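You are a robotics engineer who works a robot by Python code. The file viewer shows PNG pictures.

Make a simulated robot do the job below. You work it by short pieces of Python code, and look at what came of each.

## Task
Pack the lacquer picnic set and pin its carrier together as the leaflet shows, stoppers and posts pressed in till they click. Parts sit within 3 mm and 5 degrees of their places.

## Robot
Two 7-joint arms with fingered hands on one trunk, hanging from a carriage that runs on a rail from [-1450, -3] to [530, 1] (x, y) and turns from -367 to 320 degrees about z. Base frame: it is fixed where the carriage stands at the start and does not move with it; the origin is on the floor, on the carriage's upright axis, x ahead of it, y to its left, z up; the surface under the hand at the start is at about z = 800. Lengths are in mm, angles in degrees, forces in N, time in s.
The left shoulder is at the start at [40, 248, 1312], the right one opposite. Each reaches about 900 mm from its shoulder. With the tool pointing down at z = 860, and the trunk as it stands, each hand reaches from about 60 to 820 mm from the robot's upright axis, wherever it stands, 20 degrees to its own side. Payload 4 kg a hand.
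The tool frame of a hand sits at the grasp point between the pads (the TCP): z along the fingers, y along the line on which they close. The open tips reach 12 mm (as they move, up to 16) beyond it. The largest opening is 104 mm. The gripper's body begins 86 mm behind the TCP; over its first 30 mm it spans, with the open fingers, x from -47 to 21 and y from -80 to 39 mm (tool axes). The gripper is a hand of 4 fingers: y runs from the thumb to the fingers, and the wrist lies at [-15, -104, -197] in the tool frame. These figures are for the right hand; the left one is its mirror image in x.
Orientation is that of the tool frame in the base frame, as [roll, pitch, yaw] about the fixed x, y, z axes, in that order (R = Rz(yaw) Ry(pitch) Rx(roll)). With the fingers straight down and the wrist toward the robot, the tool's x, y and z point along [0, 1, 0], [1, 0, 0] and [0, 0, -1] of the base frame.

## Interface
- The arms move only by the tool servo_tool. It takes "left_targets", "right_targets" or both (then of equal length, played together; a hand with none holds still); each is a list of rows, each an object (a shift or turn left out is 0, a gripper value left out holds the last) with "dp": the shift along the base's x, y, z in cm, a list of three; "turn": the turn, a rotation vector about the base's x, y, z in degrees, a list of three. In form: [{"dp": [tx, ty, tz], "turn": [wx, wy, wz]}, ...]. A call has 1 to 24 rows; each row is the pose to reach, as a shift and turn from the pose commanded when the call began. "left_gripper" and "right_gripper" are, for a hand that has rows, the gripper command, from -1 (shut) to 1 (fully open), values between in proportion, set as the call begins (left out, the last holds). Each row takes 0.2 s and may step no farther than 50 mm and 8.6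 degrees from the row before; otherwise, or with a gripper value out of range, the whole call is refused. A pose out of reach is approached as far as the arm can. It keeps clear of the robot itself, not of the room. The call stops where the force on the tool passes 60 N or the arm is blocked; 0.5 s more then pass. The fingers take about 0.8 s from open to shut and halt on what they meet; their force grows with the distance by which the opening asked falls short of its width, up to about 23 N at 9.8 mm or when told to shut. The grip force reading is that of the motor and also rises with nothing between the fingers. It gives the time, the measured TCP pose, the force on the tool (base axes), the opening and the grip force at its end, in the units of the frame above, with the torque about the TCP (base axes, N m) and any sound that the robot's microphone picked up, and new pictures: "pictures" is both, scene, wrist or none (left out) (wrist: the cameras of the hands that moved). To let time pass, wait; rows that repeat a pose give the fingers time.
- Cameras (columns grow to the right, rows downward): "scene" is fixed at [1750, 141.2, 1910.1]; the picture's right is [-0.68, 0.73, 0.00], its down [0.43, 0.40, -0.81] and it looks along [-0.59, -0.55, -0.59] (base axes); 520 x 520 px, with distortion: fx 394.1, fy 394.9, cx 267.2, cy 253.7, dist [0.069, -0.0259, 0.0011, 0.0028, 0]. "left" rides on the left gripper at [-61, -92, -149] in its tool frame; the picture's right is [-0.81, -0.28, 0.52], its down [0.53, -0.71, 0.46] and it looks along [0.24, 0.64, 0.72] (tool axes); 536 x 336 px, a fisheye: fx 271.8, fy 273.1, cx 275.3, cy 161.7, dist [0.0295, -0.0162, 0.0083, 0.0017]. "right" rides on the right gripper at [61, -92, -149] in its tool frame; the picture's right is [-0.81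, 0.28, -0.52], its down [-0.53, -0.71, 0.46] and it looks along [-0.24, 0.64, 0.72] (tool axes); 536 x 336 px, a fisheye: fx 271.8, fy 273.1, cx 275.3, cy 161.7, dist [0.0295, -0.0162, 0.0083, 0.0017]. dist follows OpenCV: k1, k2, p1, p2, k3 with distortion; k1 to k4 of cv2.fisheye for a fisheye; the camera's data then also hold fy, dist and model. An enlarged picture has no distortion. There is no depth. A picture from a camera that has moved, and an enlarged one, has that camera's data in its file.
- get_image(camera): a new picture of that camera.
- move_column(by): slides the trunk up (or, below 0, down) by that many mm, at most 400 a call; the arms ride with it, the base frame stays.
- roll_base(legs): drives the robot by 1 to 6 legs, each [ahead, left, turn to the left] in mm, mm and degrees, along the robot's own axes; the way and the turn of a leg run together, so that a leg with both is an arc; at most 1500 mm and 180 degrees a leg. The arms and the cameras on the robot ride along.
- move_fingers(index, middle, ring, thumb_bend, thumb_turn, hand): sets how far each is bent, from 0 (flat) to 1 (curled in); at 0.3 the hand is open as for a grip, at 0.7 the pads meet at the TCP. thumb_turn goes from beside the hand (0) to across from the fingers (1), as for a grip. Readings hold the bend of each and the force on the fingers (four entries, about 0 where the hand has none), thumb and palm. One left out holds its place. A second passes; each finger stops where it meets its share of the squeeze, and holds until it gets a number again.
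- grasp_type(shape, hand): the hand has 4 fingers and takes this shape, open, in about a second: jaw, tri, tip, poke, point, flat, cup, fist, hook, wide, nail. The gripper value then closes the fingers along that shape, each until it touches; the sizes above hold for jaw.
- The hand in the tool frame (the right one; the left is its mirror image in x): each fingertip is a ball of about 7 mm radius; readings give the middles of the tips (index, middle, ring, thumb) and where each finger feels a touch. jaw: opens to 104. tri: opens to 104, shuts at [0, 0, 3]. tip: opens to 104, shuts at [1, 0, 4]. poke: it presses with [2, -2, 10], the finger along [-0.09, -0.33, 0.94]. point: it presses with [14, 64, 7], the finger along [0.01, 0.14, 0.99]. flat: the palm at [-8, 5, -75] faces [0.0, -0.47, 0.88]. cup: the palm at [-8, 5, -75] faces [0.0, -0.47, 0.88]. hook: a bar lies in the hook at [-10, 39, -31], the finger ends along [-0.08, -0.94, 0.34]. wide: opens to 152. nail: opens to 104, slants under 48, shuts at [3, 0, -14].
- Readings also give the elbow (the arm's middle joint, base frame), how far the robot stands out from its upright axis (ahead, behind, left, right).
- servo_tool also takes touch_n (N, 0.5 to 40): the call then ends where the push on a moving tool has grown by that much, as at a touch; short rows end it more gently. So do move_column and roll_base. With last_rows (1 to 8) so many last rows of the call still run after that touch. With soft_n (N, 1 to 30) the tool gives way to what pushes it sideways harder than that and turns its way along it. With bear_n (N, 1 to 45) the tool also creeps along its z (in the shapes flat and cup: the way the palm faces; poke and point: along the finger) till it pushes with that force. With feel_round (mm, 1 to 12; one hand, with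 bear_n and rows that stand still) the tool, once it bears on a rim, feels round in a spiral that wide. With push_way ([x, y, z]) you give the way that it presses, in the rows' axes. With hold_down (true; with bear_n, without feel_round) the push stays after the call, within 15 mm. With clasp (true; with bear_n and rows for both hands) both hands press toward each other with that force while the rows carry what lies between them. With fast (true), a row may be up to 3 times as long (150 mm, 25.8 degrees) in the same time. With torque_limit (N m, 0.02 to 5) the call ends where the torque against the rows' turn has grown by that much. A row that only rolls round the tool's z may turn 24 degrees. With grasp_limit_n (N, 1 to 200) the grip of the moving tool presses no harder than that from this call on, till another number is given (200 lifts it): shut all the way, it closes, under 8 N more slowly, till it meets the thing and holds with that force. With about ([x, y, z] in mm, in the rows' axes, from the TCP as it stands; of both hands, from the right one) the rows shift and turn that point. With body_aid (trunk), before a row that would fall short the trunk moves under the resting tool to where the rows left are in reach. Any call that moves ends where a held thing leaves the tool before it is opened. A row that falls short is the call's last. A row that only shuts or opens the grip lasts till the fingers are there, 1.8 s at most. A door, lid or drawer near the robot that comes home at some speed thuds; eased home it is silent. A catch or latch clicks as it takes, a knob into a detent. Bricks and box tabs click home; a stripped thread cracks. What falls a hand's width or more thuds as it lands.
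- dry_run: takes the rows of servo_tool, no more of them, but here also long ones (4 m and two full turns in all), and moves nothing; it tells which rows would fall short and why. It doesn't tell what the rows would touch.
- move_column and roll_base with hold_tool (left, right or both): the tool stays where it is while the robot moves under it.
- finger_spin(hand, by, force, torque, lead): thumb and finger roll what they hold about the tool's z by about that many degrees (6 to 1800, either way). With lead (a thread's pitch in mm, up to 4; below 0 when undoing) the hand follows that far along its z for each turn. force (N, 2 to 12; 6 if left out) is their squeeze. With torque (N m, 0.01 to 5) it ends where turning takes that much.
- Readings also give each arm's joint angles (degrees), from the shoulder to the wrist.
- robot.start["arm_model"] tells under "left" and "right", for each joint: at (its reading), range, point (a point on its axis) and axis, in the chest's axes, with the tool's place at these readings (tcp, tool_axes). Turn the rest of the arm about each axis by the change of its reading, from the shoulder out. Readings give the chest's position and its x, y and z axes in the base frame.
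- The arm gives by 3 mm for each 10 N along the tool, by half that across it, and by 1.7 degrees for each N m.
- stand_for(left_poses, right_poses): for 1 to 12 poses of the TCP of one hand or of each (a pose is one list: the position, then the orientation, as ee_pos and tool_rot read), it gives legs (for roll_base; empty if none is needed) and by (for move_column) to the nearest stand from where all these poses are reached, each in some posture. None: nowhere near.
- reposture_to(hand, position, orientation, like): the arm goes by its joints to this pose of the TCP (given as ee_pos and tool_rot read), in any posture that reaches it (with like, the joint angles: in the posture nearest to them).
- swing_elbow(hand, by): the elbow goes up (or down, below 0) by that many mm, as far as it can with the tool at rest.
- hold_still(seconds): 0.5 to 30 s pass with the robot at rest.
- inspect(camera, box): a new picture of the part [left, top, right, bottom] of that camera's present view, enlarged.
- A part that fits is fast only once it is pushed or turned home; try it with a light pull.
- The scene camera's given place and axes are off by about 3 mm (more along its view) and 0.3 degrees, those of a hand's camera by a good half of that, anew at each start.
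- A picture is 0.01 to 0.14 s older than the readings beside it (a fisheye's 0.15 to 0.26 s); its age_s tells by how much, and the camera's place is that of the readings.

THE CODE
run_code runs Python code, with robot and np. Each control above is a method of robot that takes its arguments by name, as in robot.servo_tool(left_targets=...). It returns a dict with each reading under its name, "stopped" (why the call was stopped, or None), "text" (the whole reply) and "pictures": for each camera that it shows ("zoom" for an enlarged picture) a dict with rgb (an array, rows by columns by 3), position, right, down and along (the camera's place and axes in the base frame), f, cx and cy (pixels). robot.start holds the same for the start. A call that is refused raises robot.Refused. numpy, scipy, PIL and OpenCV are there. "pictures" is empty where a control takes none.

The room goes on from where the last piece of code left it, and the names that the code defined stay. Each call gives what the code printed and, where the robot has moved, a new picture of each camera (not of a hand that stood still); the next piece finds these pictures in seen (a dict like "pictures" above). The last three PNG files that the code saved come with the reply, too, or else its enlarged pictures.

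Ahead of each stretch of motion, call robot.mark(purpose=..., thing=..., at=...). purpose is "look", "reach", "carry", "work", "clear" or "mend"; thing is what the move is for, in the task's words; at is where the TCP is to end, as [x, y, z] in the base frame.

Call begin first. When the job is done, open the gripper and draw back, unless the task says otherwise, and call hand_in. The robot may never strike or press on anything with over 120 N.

Request:
begin()

```text
The code runs in /workdir/runs/start0.
clock: 0.0
left_ee_pos: [458.8, -30.7, 1100.9]
left_tool_rot: [179.9, 0.0, 90.0]
left_force: [0.0, -0.6, 0.1]
left_wrist_torque: [0.01, 0.01, 0.0]
left_gripper_width: 103.6
left_grip_force: 0.0
left_shape: jaw
left_bend: [0.3, 0.3, 0.3, 0.3, 0.97]
left_finger forces: [0.0, 0.0, 0.0, 0.0, 0.0, 0.0]
left_fingertips: [[-5.7, 57.8, 2.6], [11.1, 59.0, 4.4], [27.9, 60.7, -1.0], [-0.6, -59.2, 1.8]]
left_joint angles: [30.8, -5.6, -43.1, 116.1, -9.2, -115.1, 38.8]
left_elbow: [224.9, 197.6, 1049.1]
right_ee_pos: [349.6, -442.8, 1066.0]
right_tool_rot: [179.9, 0.0, 90.0]
right_force: [0.4, 1.0, 0.6]
right_wrist_torque: [-0.01, 0.02, 0.0]
right_gripper_width: 103.6
right_grip_force: 0.0
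right_shape: jaw
right_bend: [0.3, 0.3, 0.3, 0.3, 0.97]
right_finger forces: [0.0, 0.0, 0.1, 0.0, 0.1, 0.1]
right_fingertips: [[5.9, 58.7, 2.6], [-11.8, 59.2, 4.7], [-27.9, 59.2, -0.1], [-0.6, -59.2, 2.3]]
right_joint angles: [9.6, 137.4, -47.0, 138.7, 28.2, -8.8, 92.3]
right_elbow: [25.2, -484.0, 1536.4]
trunk travel left (down, up): [-434.0, 329.0]
robot x, y, heading: [-1.2, 1.4, -0.1]
stands out: [535.0, 94.0, 311.0, 562.0]
chest position: [0.7, -0.3, 1310.9]
chest axes: [[1.0, 0.0, 0.0], [0.0, 1.0, 0.0], [0.0, 0.0, 1.0]]
at 0 s; pictures: scene, right, left
```

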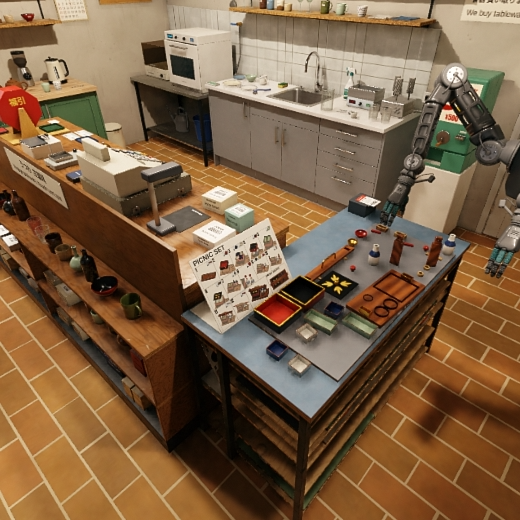

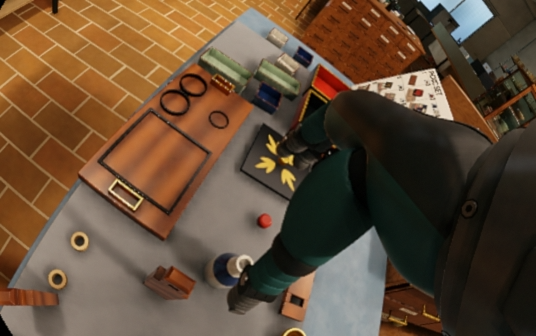

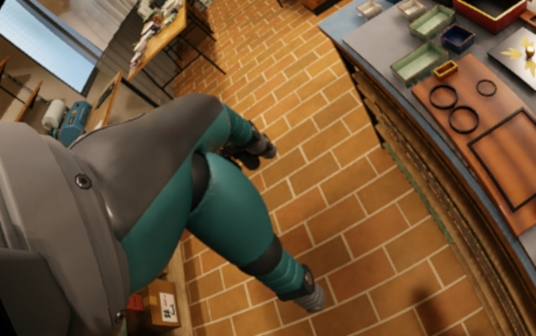

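```python
from PIL import Image
import json
print(robot.start.keys())
for k,v in robot.start['pictures'].items():
    print(k,{a:b for a,b in v.items() if a!='rgb'})
r=robot.inspect(camera='scene',box=[185,215,295,335])
print(r.keys())
print({a:(b if a!='rgb' else b.shape) for a,b in r['pictures']['zoom'].items()})
r=robot.inspect(camera='scene',box=[245,260,385,390])
r=robot.inspect(camera='scene',box=[330,200,470,340])
print(robot.start['arm_model'])
```

```text
dict_keys(['stopped', 'text', 'clock', 'left_ee_pos', 'left_tool_rot', 'left_force', 'left_wrist_torque', 'left_gripper_width', 'left_grip_force', 'left_shape', 'left_bend', 'left_finger forces', 'left_fingertips', 'left_joint angles', 'left_elbow', 'right_ee_pos', 'right_tool_rot', 'right_force', 'right_wrist_torque', 'right_gripper_width', 'right_grip_force', 'right_shape', 'right_bend', 'right_finger forces', 'right_fingertips', 'right_joint angles', 'right_elbow', 'trunk travel left (down, up)', 'robot x, y, heading', 'stands out', 'chest position', 'chest axes', 'pictures', 'arm_model'])
scene {'position': array([1750. ,  141.2, 1910.1]), 'right': array([-0.6796,  0.7336,  0.    ]), 'down': array([ 0.4302,  0.3985, -0.81  ]), 'along': array([-0.5942, -0.5504, -0.5864]), 'f': 394.1, 'cx': 267.2, 'cy': 253.7, 'fy': 394.9, 'dist': array([ 0.069 , -0.0259,  0.0011,  0.0028,  0.    ]), 'model': 'radial', 'age_s': 0.077}
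right {'position': array([ 258.5, -380.4, 1216.2]), 'right': array([ 0.2754, -0.8099,  0.5178]), 'down': array([-0.7131, -0.5334, -0.4551]), 'along': array([ 0.6448, -0.2438, -0.7245]), 'f': 271.8, 'cx': 275.3, 'cy': 161.7, 'fy': 273.1, 'dist': array([ 0.0295, -0.0162,  0.0083,  0.0017]), 'model': 'fisheye', 'age_s': 0.24}
left {'position': array([ 367.4,  -92.8, 1251.5]), 'right': array([-0.2761, -0.811 , -0.5158]), 'down': array([-0.7151,  0.532 , -0.4536]), 'along': array([ 0.6423,  0.2436, -0.7268]), 'f': 271.8, 'cx': 275.3, 'cy': 161.7, 'fy': 273.1, 'dist': array([ 0.0295, -0.0162,  0.0083,  0.0017]), 'model': 'fisheye', 'age_s': 0.248}
dict_keys(['stopped', 'text', '4.35 times; it has an f, cx and cy of its own', 'pictures'])
{'position': array([1750. ,  141.2, 1910.1]), 'right': array([-0.6796,  0.7336,  0.    ]), 'down': array([ 0.4302,  0.3985, -0.81  ]), 'along': array([-0.5942, -0.5504, -0.5864]), 'f': 1715.2, 'cx': 378.1, 'cy': 168.0, 'age_s': 0.077, 'rgb': (520, 520, 3)}
{'left': {'at': [30.83, -5.6, -43.07, 116.1, -9.17, -115.11, 38.79], 'range': [[-66.0, 170.0], [-23.0, 147.0], [-147.0, 147.0], [2.0, 144.0], [-164.0, 164.0], [-115.0, 115.0], [-172.0, 172.0]], 'point': [[40.0, 176.5, 0.0], [40.0, 248.3, 0.0], [89.6, 238.8, -83.2], [223.7, 195.7, -264.0], [280.5, 120.0, -195.9], [354.2, -15.6, -13.4], [387.3, -15.6, -57.3]], 'axis': [[0.0, -1.0, 0.0], [0.8587, 0.0, 0.5124], [-0.51, 0.0975, 0.8546], [-0.6229, -0.7271, -0.2887], [-0.3084, 0.5674, -0.7636], [-0.5003, -0.7794, -0.3771], [-0.6017, -0.0002, 0.7987]], 'slides': [False, False, False, False, False, False, False], 'tcp': [458.7, -30.6, -210.6], 'tool_axes': [[-0.0001, 1.0, 0.0001], [1.0, 0.0001, -0.0001], [-0.0001, 0.0001, -1.0]]}, 'right': {'at': [9.56, 137.42, -47.01, 138.7, 28.2, -8.79, 92.31], 'range':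 [[-66.0, 170.0], [-23.0, 147.0], [-147.0, 147.0], [2.0, 144.0], [-164.0, 164.0], [-115.0, 115.0], [-172.0, 172.0]], 'point': [[40.0, -176.5, 0.0], [40.0, -248.3, 0.0], [28.1, -314.1, 70.7], [23.5, -484.4, 224.1], [104.8, -493.4, 141.0], [245.8, -456.9, -48.5], [278.9, -456.9, -92.5]], 'axis': [[0.0, -1.0, 0.0], [-0.9861, 0.0, -0.166], [-0.1222, -0.6766, 0.7261], [0.6447, 0.5021, 0.5764], [0.5899, 0.1528, -0.7929], [0.798, 0.0403, 0.6014], [0.6019, 0.0001, -0.7986]], 'slides': [False, False, False, False, False, False, False], 'tcp': [350.3, -441.8, -245.8], 'tool_axes': [[0.0, 1.0, 0.0001], [1.0, 0.0, 0.0001], [0.0001, 0.0001, -1.0]]}}
at 0 s; pictures: 002_zoom.png, 003_zoom.png, 004_zoom.png
```

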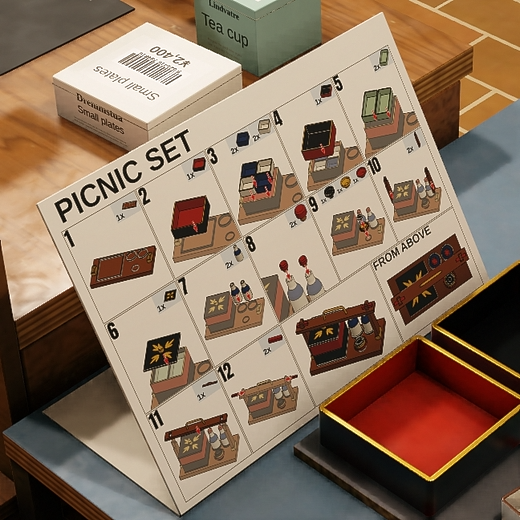

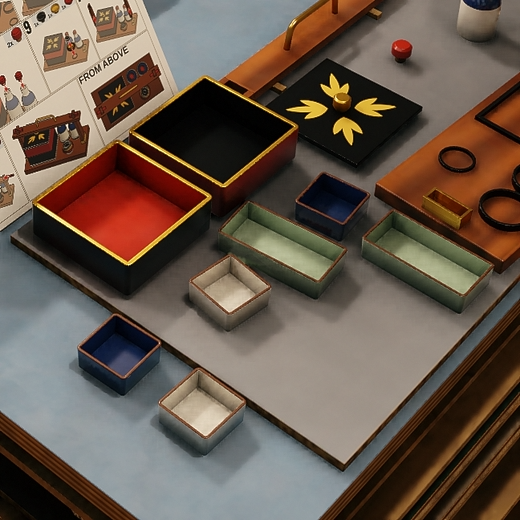

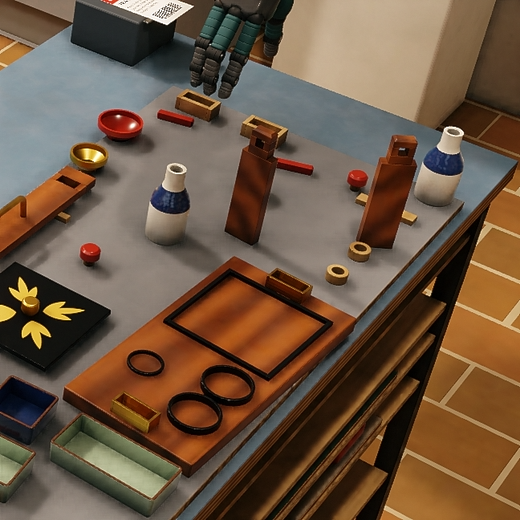

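```python
import cv2
def zoom(cam,box):
    r=robot.inspect(camera=cam,box=[int(b) for b in box])
    return r['pictures']['zoom']
def proj(c,P):
    P=np.atleast_2d(np.array(P,float))-c['position']
    x=P@c['right'];y=P@c['down'];z=P@c['along']
    a=x/z;b=y/z
    m=c.get('model')
    fy=c.get('fy',c['f'])
    if m=='radial':
        k1,k2,p1,p2,k3=c['dist'];r2=a*a+b*b
        g=1+k1*r2+k2*r2**2+k3*r2**3
        a,b=a*g+2*p1*a*b+p2*(r2+2*a*a), b*g+p1*(r2+2*b*b)+2*p2*a*b
    elif m=='fisheye':
        r=np.hypot(x,y);th=np.arctan2(r,z);k=c['dist']
        td=th*(1+k[0]*th**2+k[1]*th**4+k[2]*th**6+k[3]*th**8)
        a=x/np.maximum(r,1e-9)*td;b=y/np.maximum(r,1e-9)*td
    return np.stack([c['f']*a+c['cx'],fy*b+c['cy']],1)
def ray(c,uv):
    uv=np.atleast_2d(np.array(uv,float))
    fy=c.get('fy',c['f']);m=c.get('model')
    K=np.array([[c['f'],0,c['cx']],[0,fy,c['cy']],[0,0,1]])
    if m=='radial':
        p=cv2.undistortPoints(uv.reshape(-1,1,2),K,np.array(c['dist'])).reshape(-1,2)
        d=np.c_[p,np.ones(len(p))]
    elif m=='fisheye':
        a=(uv[:,0]-c['cx'])/c['f'];b=(uv[:,1]-c['cy'])/fy
        td=np.hypot(a,b);th=td.copy();k=c['dist']
        for i in range(20):
            th=td/(1+k[0]*th**2+k[1]*th**4+k[2]*th**6+k[3]*th**8)
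        s=np.sin(th)/np.maximum(td,1e-9)
        d=np.c_[a*s,b*s,np.cos(th)]
    else:
        d=np.c_[(uv[:,0]-c['cx'])/c['f'],(uv[:,1]-c['cy'])/fy,np.ones(len(uv))]
    D=d@np.array([c['right'],c['down'],c['along']])
    return D/np.linalg.norm(D,axis=1)[:,None]
def onz(c,uv,z):
    D=ray(c,uv);t=(z-c['position'][2])/D[:,2]
    return c['position']+D*t[:,None]
def tri(obs):
    A=np.zeros((3,3));b=np.zeros(3)
    for c,uv in obs:
        d=ray(c,uv)[0];M=np.eye(3)-np.outer(d,d);A+=M;b+=M@c['position']
    P=np.linalg.solve(A,b)
    res=[np.linalg.norm(np.cross(P-c['position'],ray(c,uv)[0])) for c,uv in obs]
    return P,np.round(res,1)
S0=robot.start['pictures']['scene']
# mosaic in scene undistorted coordinates
def mosaic(cam,box,step=80,size=86,scale=8):
    tiles=[]
    for x in range(box[0],box[2],step):
        for y in range(box[1],box[3],step):
            tiles.append(zoom(cam,[x,y,x+size,y+size]))
    return tiles
def render(tiles,P):
    # P: h,w,3 world pts
    h,w,_=P.shape
    acc=np.zeros((h,w,3));ws=np.zeros((h,w))
    for t in tiles:
        uv=proj(t,P.reshape(-1,3)).reshape(h,w,2).astype(np.float32)
        H,W,_=t['rgb'].shape
        wt=np.clip(np.minimum(np.minimum(uv[...,0],W-1-uv[...,0]),np.minimum(uv[...,1],H-1-uv[...,1])),0,30)
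        wt=wt*(((P-t['position'])@t['along'])>0)
        im=cv2.remap(t['rgb'],uv[...,0],uv[...,1],cv2.INTER_CUBIC)
        acc+=im*wt[...,None];ws+=wt
    return (acc/np.maximum(ws,1e-6)[...,None]).clip(0,255).astype(np.uint8)
zl=zoom('scene',[185,215,295,335])
tilesL=[zoom('scene',[x,y,x+60,y+60]) for x in (188,215,242) for y in (215,245,275)]
print(tilesL[0]['f'],tilesL[0]['rgb'].shape)
cor=np.array([[37,204],[383,12],[500,305],[181,516]],float)
D=ray(zl,cor);
pn=np.c_[(cor[:,0]),(cor[:,1])]
Hh=cv2.getPerspectiveTransform(np.float32([[0,0],[1600,0],[1600,1200],[0,1200]]),np.float32(cor))
g=np.stack(np.meshgrid(np.arange(1600),np.arange(1200)),-1).reshape(-1,1,2).astype(np.float32)
uv=cv2.perspectiveTransform(g,Hh).reshape(-1,2)
P=(zl['position']+1000*ray(zl,uv)).reshape(1200,1600,3)
im=render(tilesL,P)
Image.fromarray(im).save('leaf.png')
Image.fromarray(im[100:850,:800]).resize((1200,1125),Image.LANCZOS).save('leafA.png')
Image.fromarray(im[100:850,800:]).resize((1200,1125),Image.LANCZOS).save('leafB.png')
```

```text
3421.2 (520, 520, 3)
at 0 s; pictures: leaf.png, leafA.png, leafB.png
```

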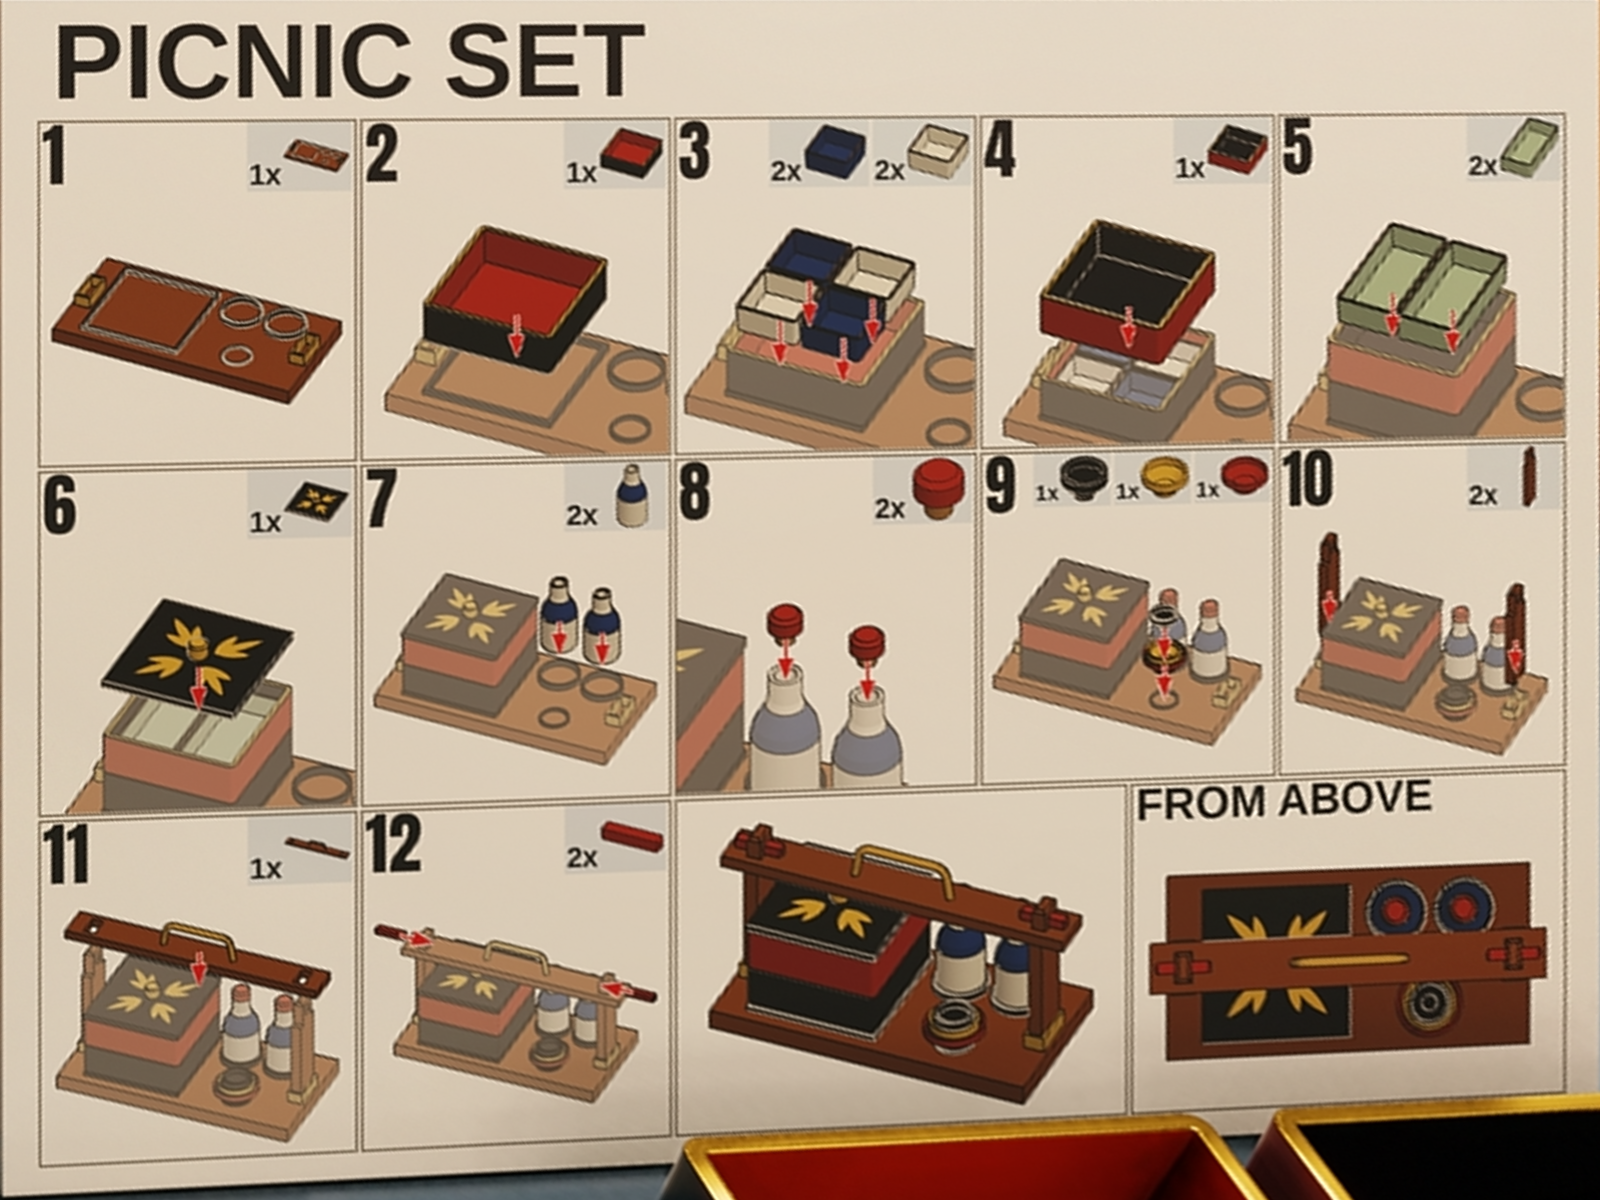

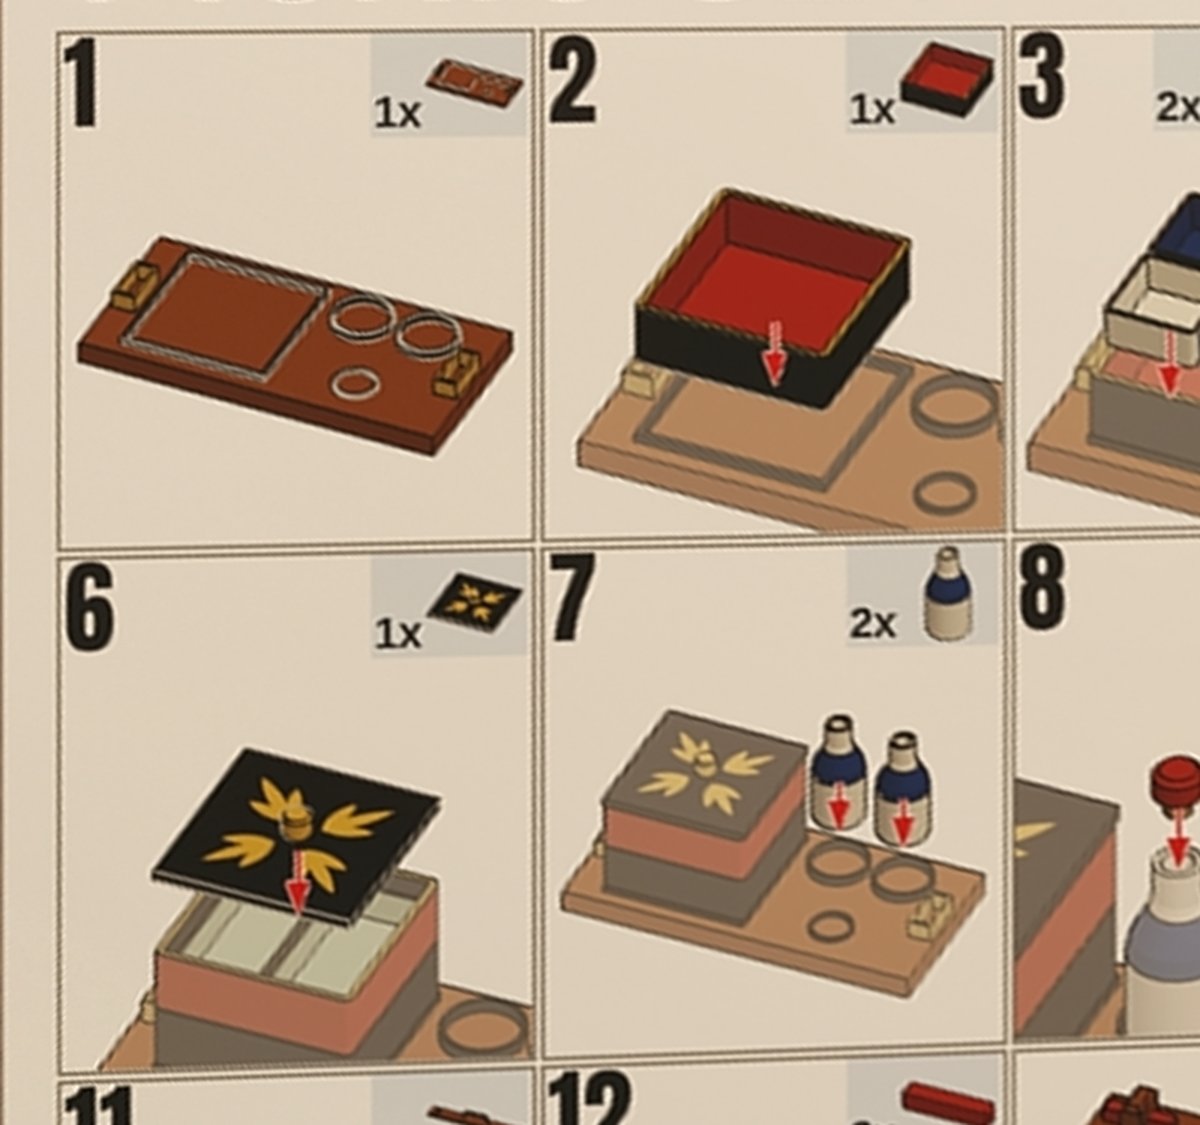

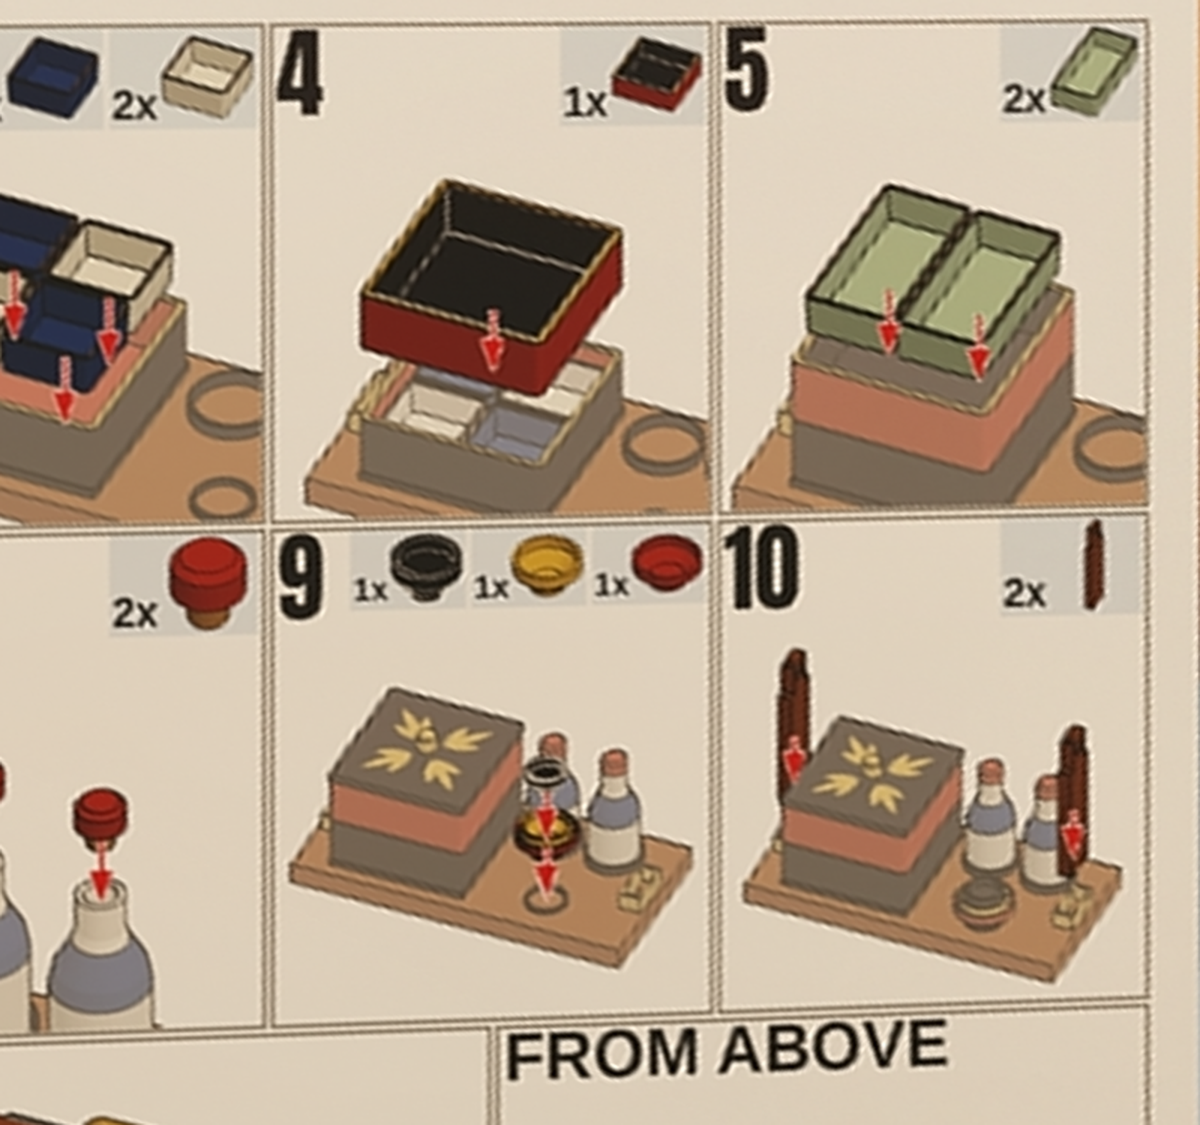

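```python
tilesS=[zoom('scene',[x,y,x+70,y+70]) for x in range(235,470,55) for y in range(190,385,55)]
def ortho(tiles,x0,x1,y0,y1,z,s=1.5,grid=50):
    # picture: right = +x, up = +y
    xs=np.arange(x0,x1,1/s);ys=np.arange(y1,y0,-1/s)
    X,Y=np.meshgrid(xs,ys);P=np.stack([X,Y,np.full_like(X,z)],-1)
    im=render(tiles,P).copy()
    if grid:
        for gx in range(int(np.ceil(x0/grid)*grid),int(x1),grid):
            u=int(round((gx-x0)*s));cv2.putText(im,str(gx),(u+2,12),0,0.4,(0,255,255),1)
            for gy in range(int(np.ceil(y0/grid)*grid),int(y1),grid):
                v=int(round((y1-gy)*s));cv2.drawMarker(im,(u,v),(0,255,255),0,5,1)
        for gy in range(int(np.ceil(y0/grid)*grid),int(y1),grid):
            v=int(round((y1-gy)*s));cv2.putText(im,str(gy),(2,v-2),0,0.4,(0,255,255),1)
    return im
def save(im,n): Image.fromarray(im).save(n)
save(ortho(tilesS,50,1250,-950,-150,800,1.3),'o_scene.png')
tilesR0=[zoom('right',[x,y,x+120,y+120]) for x in range(0,420,100) for y in (0,108,216)]
print(tilesR0[0]['rgb'].shape,{a:b for a,b in tilesR0[0].items() if a!='rgb'})
save(ortho(tilesR0,50,1250,-950,-150,800,1.3),'o_right.png')
tilesL0=[zoom('left',[x,y,x+120,y+120]) for x in (316,416) for y in (0,108,216)]
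save(ortho(tilesL0,50,1250,-950,-150,800,1.3),'o_left.png')
```

```text
Traceback (most recent call last):
  File "code3", line 1, in <module>
    tilesS=[zoom('scene',[x,y,x+70,y+70]) for x in range(235,470,55) for y in range(190,385,55)]
            ~~~~^^^^^^^^^^^^^^^^^^^^^^^^^
  File "code2", line 3, in zoom
    r=robot.inspect(camera=cam,box=[int(b) for b in box])
Refused: 525 is not a number from 0 to 520
at 0 s; pictures: 028_zoom.png, 029_zoom.png, 030_zoom.png
```

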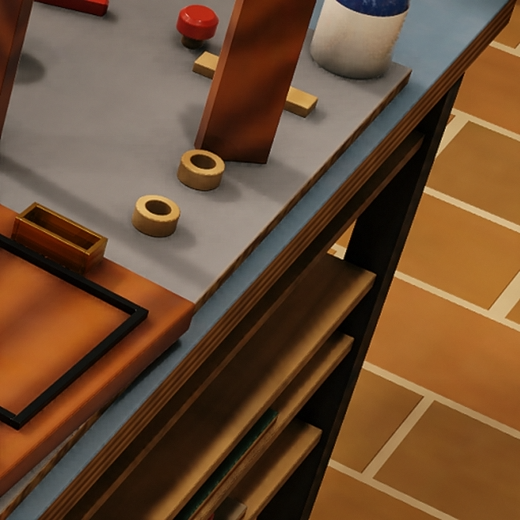

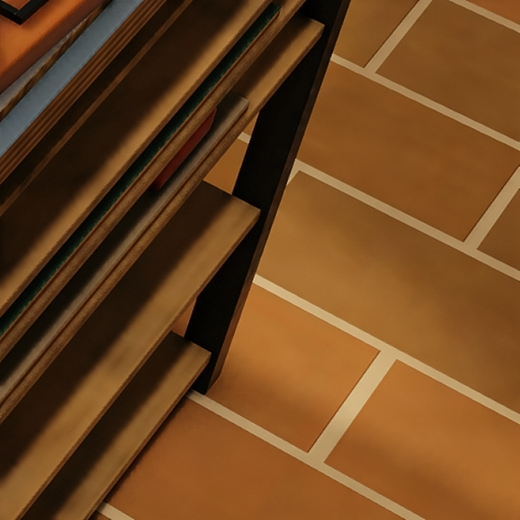

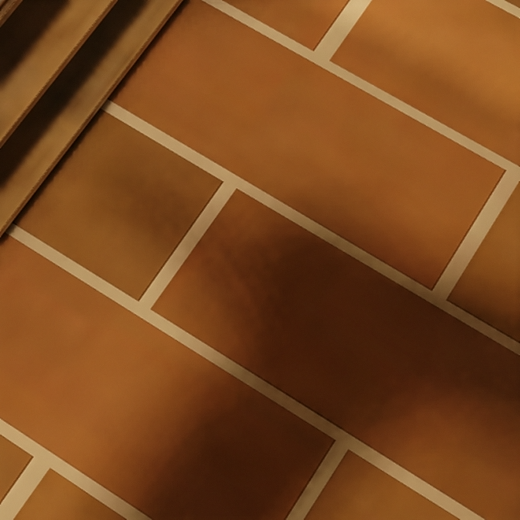

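```python
tilesS=[zoom('scene',[x,y,x+80,y+80]) for x in (235,295,355,415) for y in (185,250,315)]
def ortho(tiles,x0,x1,y0,y1,z,s=1.5,grid=50):
    xs=np.arange(x0,x1,1/s);ys=np.arange(y1,y0,-1/s)
    X,Y=np.meshgrid(xs,ys);P=np.stack([X,Y,np.full_like(X,z)],-1)
    im=render(tiles,P).copy()
    if grid:
        for gx in range(int(np.ceil(x0/grid)*grid),int(x1),grid):
            u=int(round((gx-x0)*s));cv2.putText(im,str(gx),(u+2,12),0,0.4,(0,255,255),1)
            for gy in range(int(np.ceil(y0/grid)*grid),int(y1),grid):
                v=int(round((y1-gy)*s));cv2.drawMarker(im,(u,v),(0,255,255),0,5,1)
        for gy in range(int(np.ceil(y0/grid)*grid),int(y1),grid):
            v=int(round((y1-gy)*s));cv2.putText(im,str(gy),(2,v-2),0,0.4,(0,255,255),1)
    return im
def save(im,n): Image.fromarray(im).save(n)
save(ortho(tilesS,50,1250,-950,-150,800,1.3),'o_scene.png')
tilesR0=[zoom('right',[x,y,x+130,y+130]) for x in range(0,400,95) for y in (0,103,206)]
print(tilesR0[0]['rgb'].shape,{a:b for a,b in tilesR0[0].items() if a!='rgb'})
save(ortho(tilesR0,50,1250,-950,-150,800,1.3),'o_right.png')
tilesL0=[zoom('left',[x,y,x+130,y+130]) for x in (310,406) for y in (0,103,206)]
save(ortho(tilesL0,50,1250,-950,-150,800,1.3),'o_left.png')
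```

```text
(536, 536, 3) {'position': array([ 258.5, -380.4, 1216.2]), 'right': array([ 0.2754, -0.8099,  0.5178]), 'down': array([-0.7131, -0.5334, -0.4551]), 'along': array([ 0.6448, -0.2438, -0.7245]), 'f': 265.8, 'cx': 569.9, 'cy': 569.9, 'age_s': 0.24}
at 0 s; pictures: o_scene.png, o_right.png, o_left.png
```

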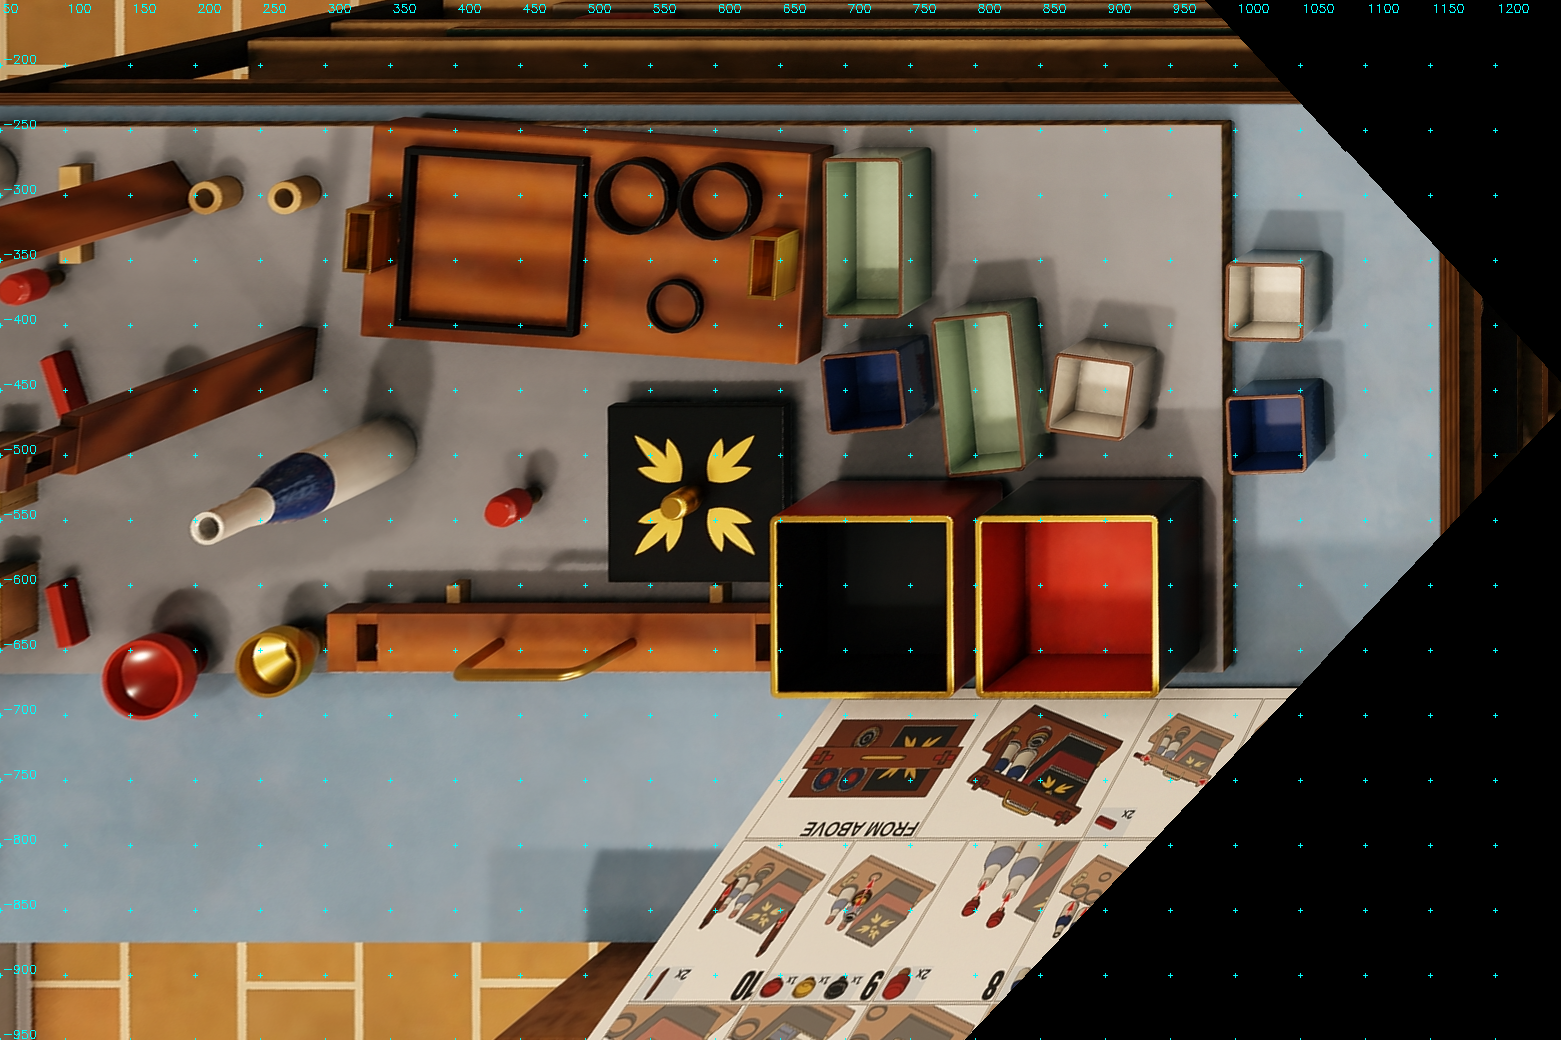

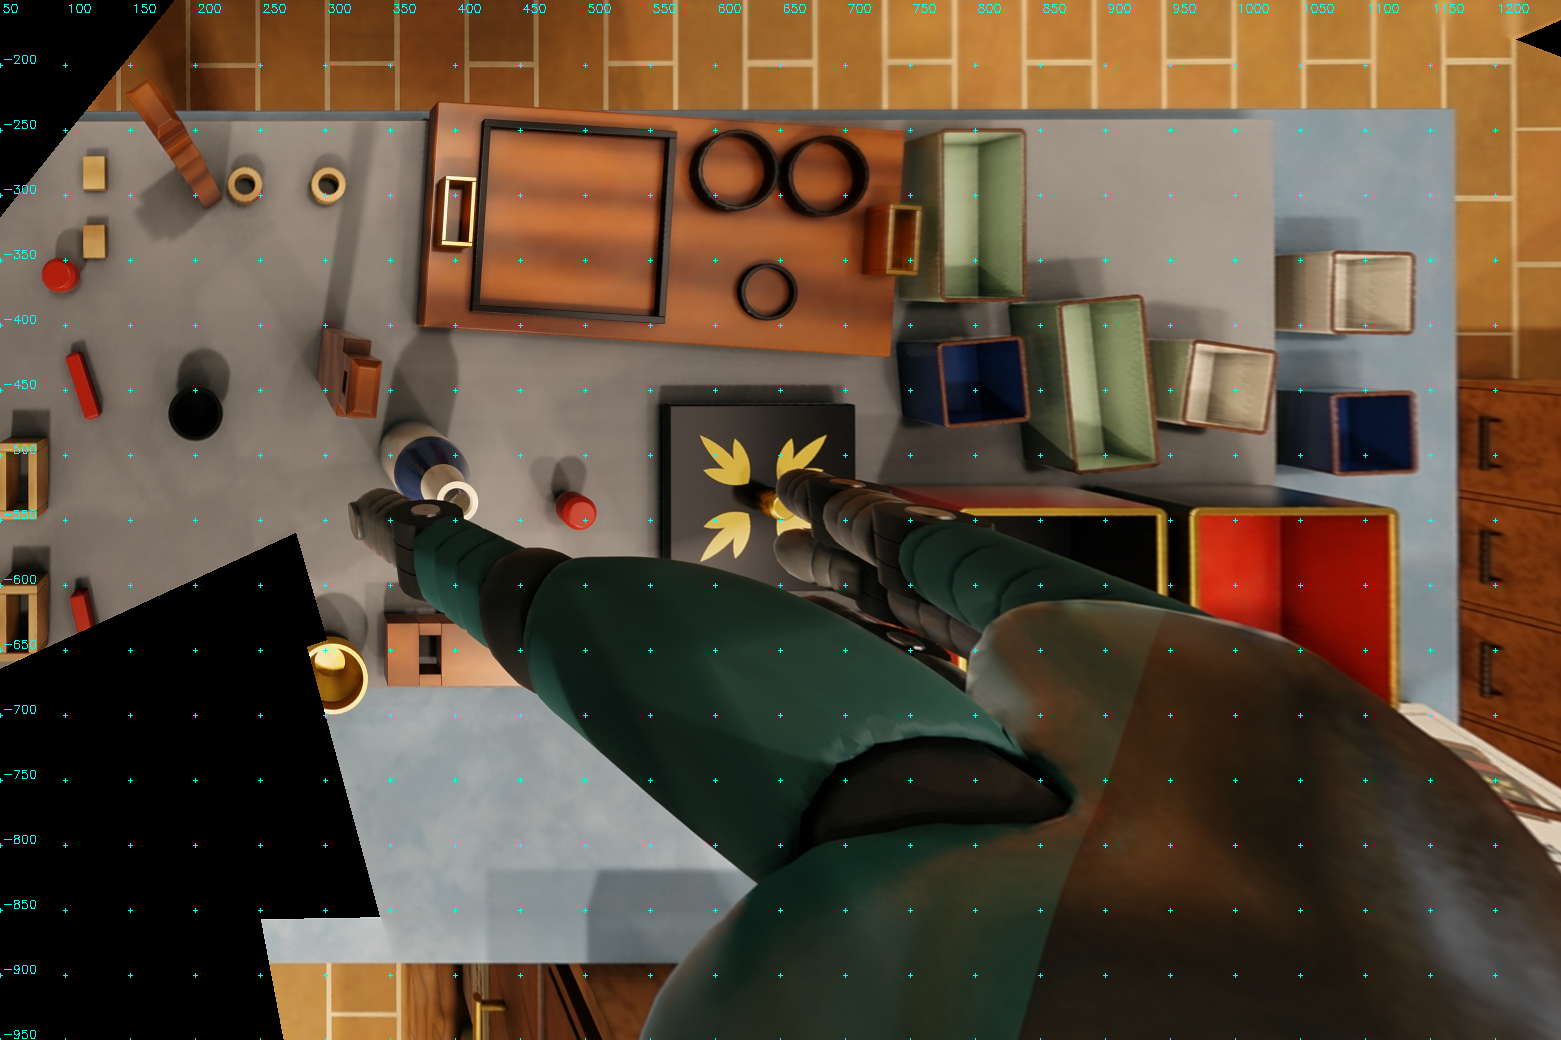

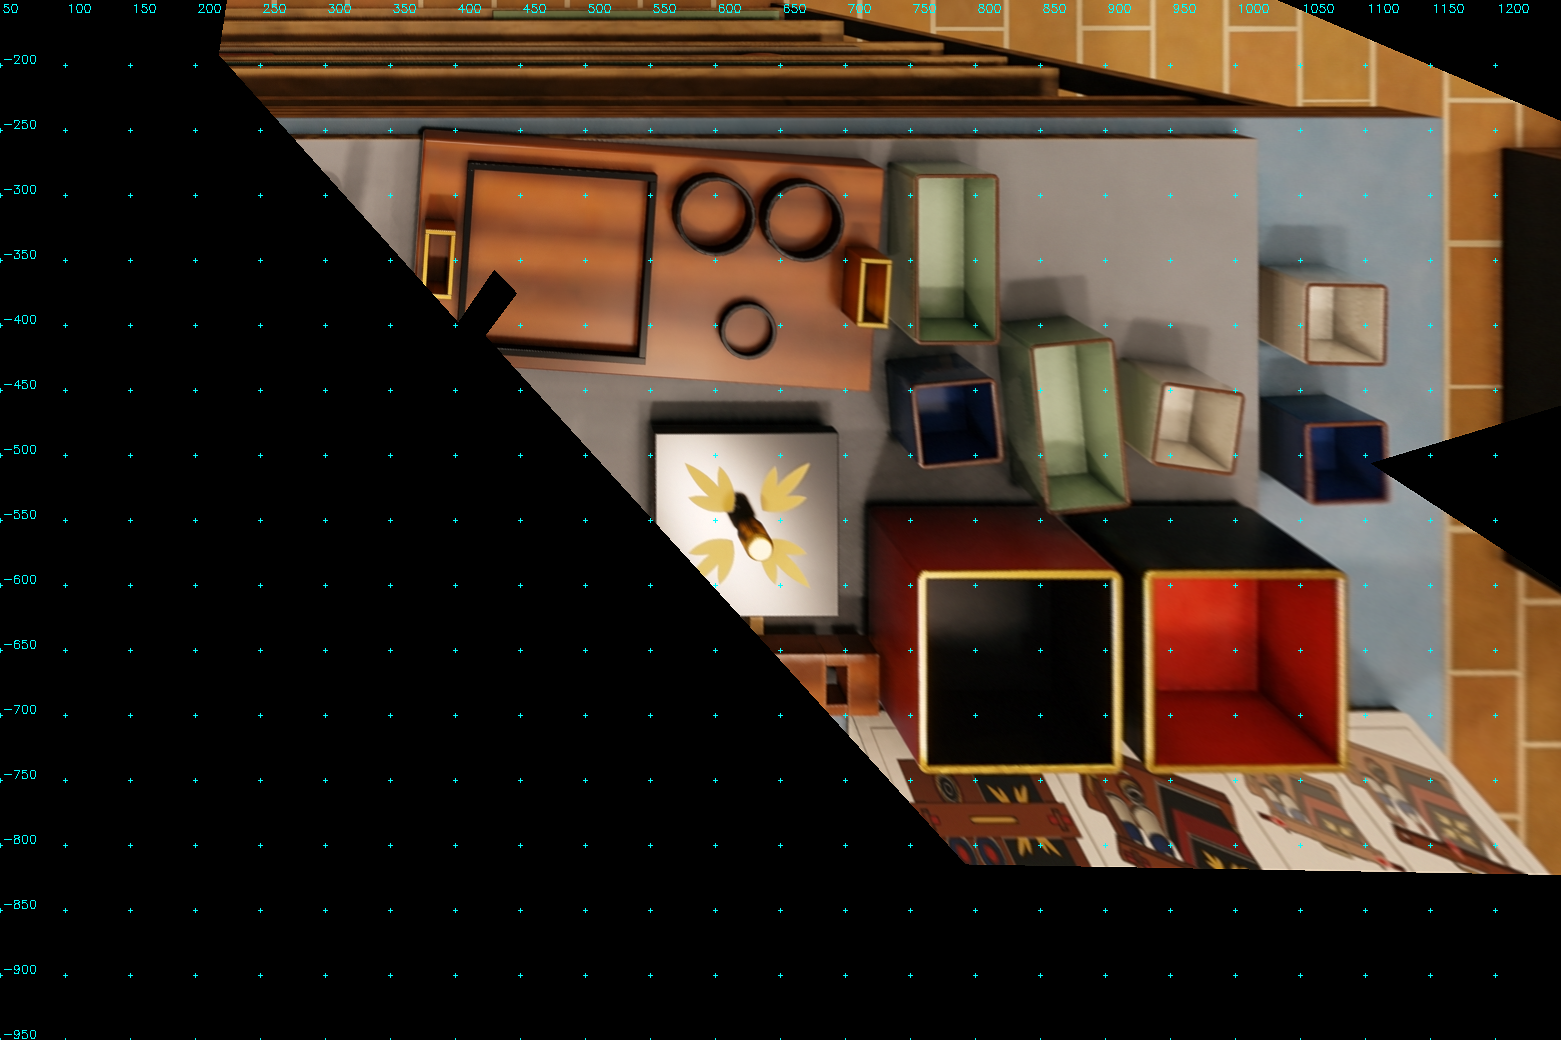

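```python
def tri_pts(obs):
    # obs: list of (campos, world point on ray)
    A=np.zeros((3,3));b=np.zeros(3);L=[]
    for c,p in obs:
        c=np.array(c,float);d=np.array(p,float)-c;d/=np.linalg.norm(d);M=np.eye(3)-np.outer(d,d);A+=M;b+=M@c;L.append((c,d))
    P=np.linalg.solve(A,b)
    return np.round(P,1),np.round([np.linalg.norm(np.cross(P-c,d)) for c,d in L],1)
def o1(u,v): return [50+u/1.3,-150-v/1.3,800]
cS=S0['position'];cR=tilesR0[0]['position'];cL=tilesL0[0]['position']
feat={'mat corner':[(1222,126),(1272,120),(1256,138)],
'table corner':[(1439,105),(1455,109),(1443,118)],
'base top NE':[(812,154),(904,131),(882,168)],
'base top SE':[(797,363),(891,356),(868,391)],
'lid NE':[(783,406),(854,405),(837,433)],
'tierA NE':[(1158,516),(1398,508),(1348,571)],
'tierB NE':[(953,516),(1167,507),(1122,571)],
'green1 NE':[(903,158),(1026,129),(999,175)],
'white1 NE':[(1304,263),(1415,252),(1387,284)],
'white2 NE':[(1134,362),(1277,351),(1244,393)],
'small ring':[(673,307),(768,292),(748,331)],
'socket E NE':[(778,238),(921,206),(891,260)],
'ring1':[(634,198),(736,169),(715,217)],
'knob':[(673,507),None,(760,549)],
'stopper1':[(500,512),(578,512),None],
'bottle1':[(206,528),(457,500),None],
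'gold cup':[(268,664),(334,679),None],
'collar2':[(284,198),(328,186),None],
}
for k,v in feat.items():
    print(k,tri_pts([(c,o1(*p)) for c,p in zip((cS,cR,cL),v) if p]))
save(ortho(tilesS,-250,450,-850,-150,810,1.6),'o_scene.png')
save(ortho(tilesR0,-250,450,-850,-150,810,1.6),'o_right.png')
z=zoom('scene',[355,215,465,285]);save(cv2.resize(z['rgb'],None,fx=2,fy=2,interpolation=cv2.INTER_CUBIC),'z.png')
```

```text
mat corner (array([ 998.2, -247.2,  813.8]), array([4.8, 2.3, 4.3]))
table corner (array([1157.3, -235.4,  802.7]), array([5.2, 2.5, 4.9]))
base top NE (array([ 703.9, -261.4,  832.6]), array([4.7, 2.2, 4.6]))
base top SE (array([ 692.5, -418.7,  834.1]), array([6.3, 2.9, 4.7]))
lid NE (array([ 674.9, -454.6,  826.9]), array([6.1, 2.5, 4.5]))
tierA NE (array([ 984.5, -513.7,  864.6]), array([5.9, 3. , 4.1]))
tierB NE (array([ 835.5, -513.3,  864.7]), array([5.7, 2.8, 4.2]))
green1 NE (array([ 779. , -262.3,  840.5]), array([5.5, 2.1, 5.1]))
white1 NE (array([1069.5, -345.8,  829.5]), array([6.1, 3. , 4.9]))
white2 NE (array([ 949.8, -414.7,  841. ]), array([6.5, 3.2, 4.9]))
small ring (array([ 604.5, -374.1,  837.4]), array([5.2, 1.7, 4.1]))
socket E NE (array([ 695.4, -317. ,  850.1]), array([4.9, 1.9, 4.4]))
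ring1 (array([ 579.3, -290.9,  841.2]), array([4.8, 1.3, 5.3]))
knob (array([ 608.4, -519.7,  842.6]), array([5.2, 5.2]))
stopper1 (array([ 473.9, -526.7,  834.3]), array([3.5, 3.5]))
bottle1 (array([ 362.3, -489.8,  911.7]), array([3.3, 3.3]))
gold cup (array([ 302.2, -640.2,  837.1]), array([5., 5.]))
collar2 (array([ 299.1, -295.5,  822. ]), array([2.3, 2.3]))
at 0 s; pictures: o_scene.png, o_right.png, z.png
```

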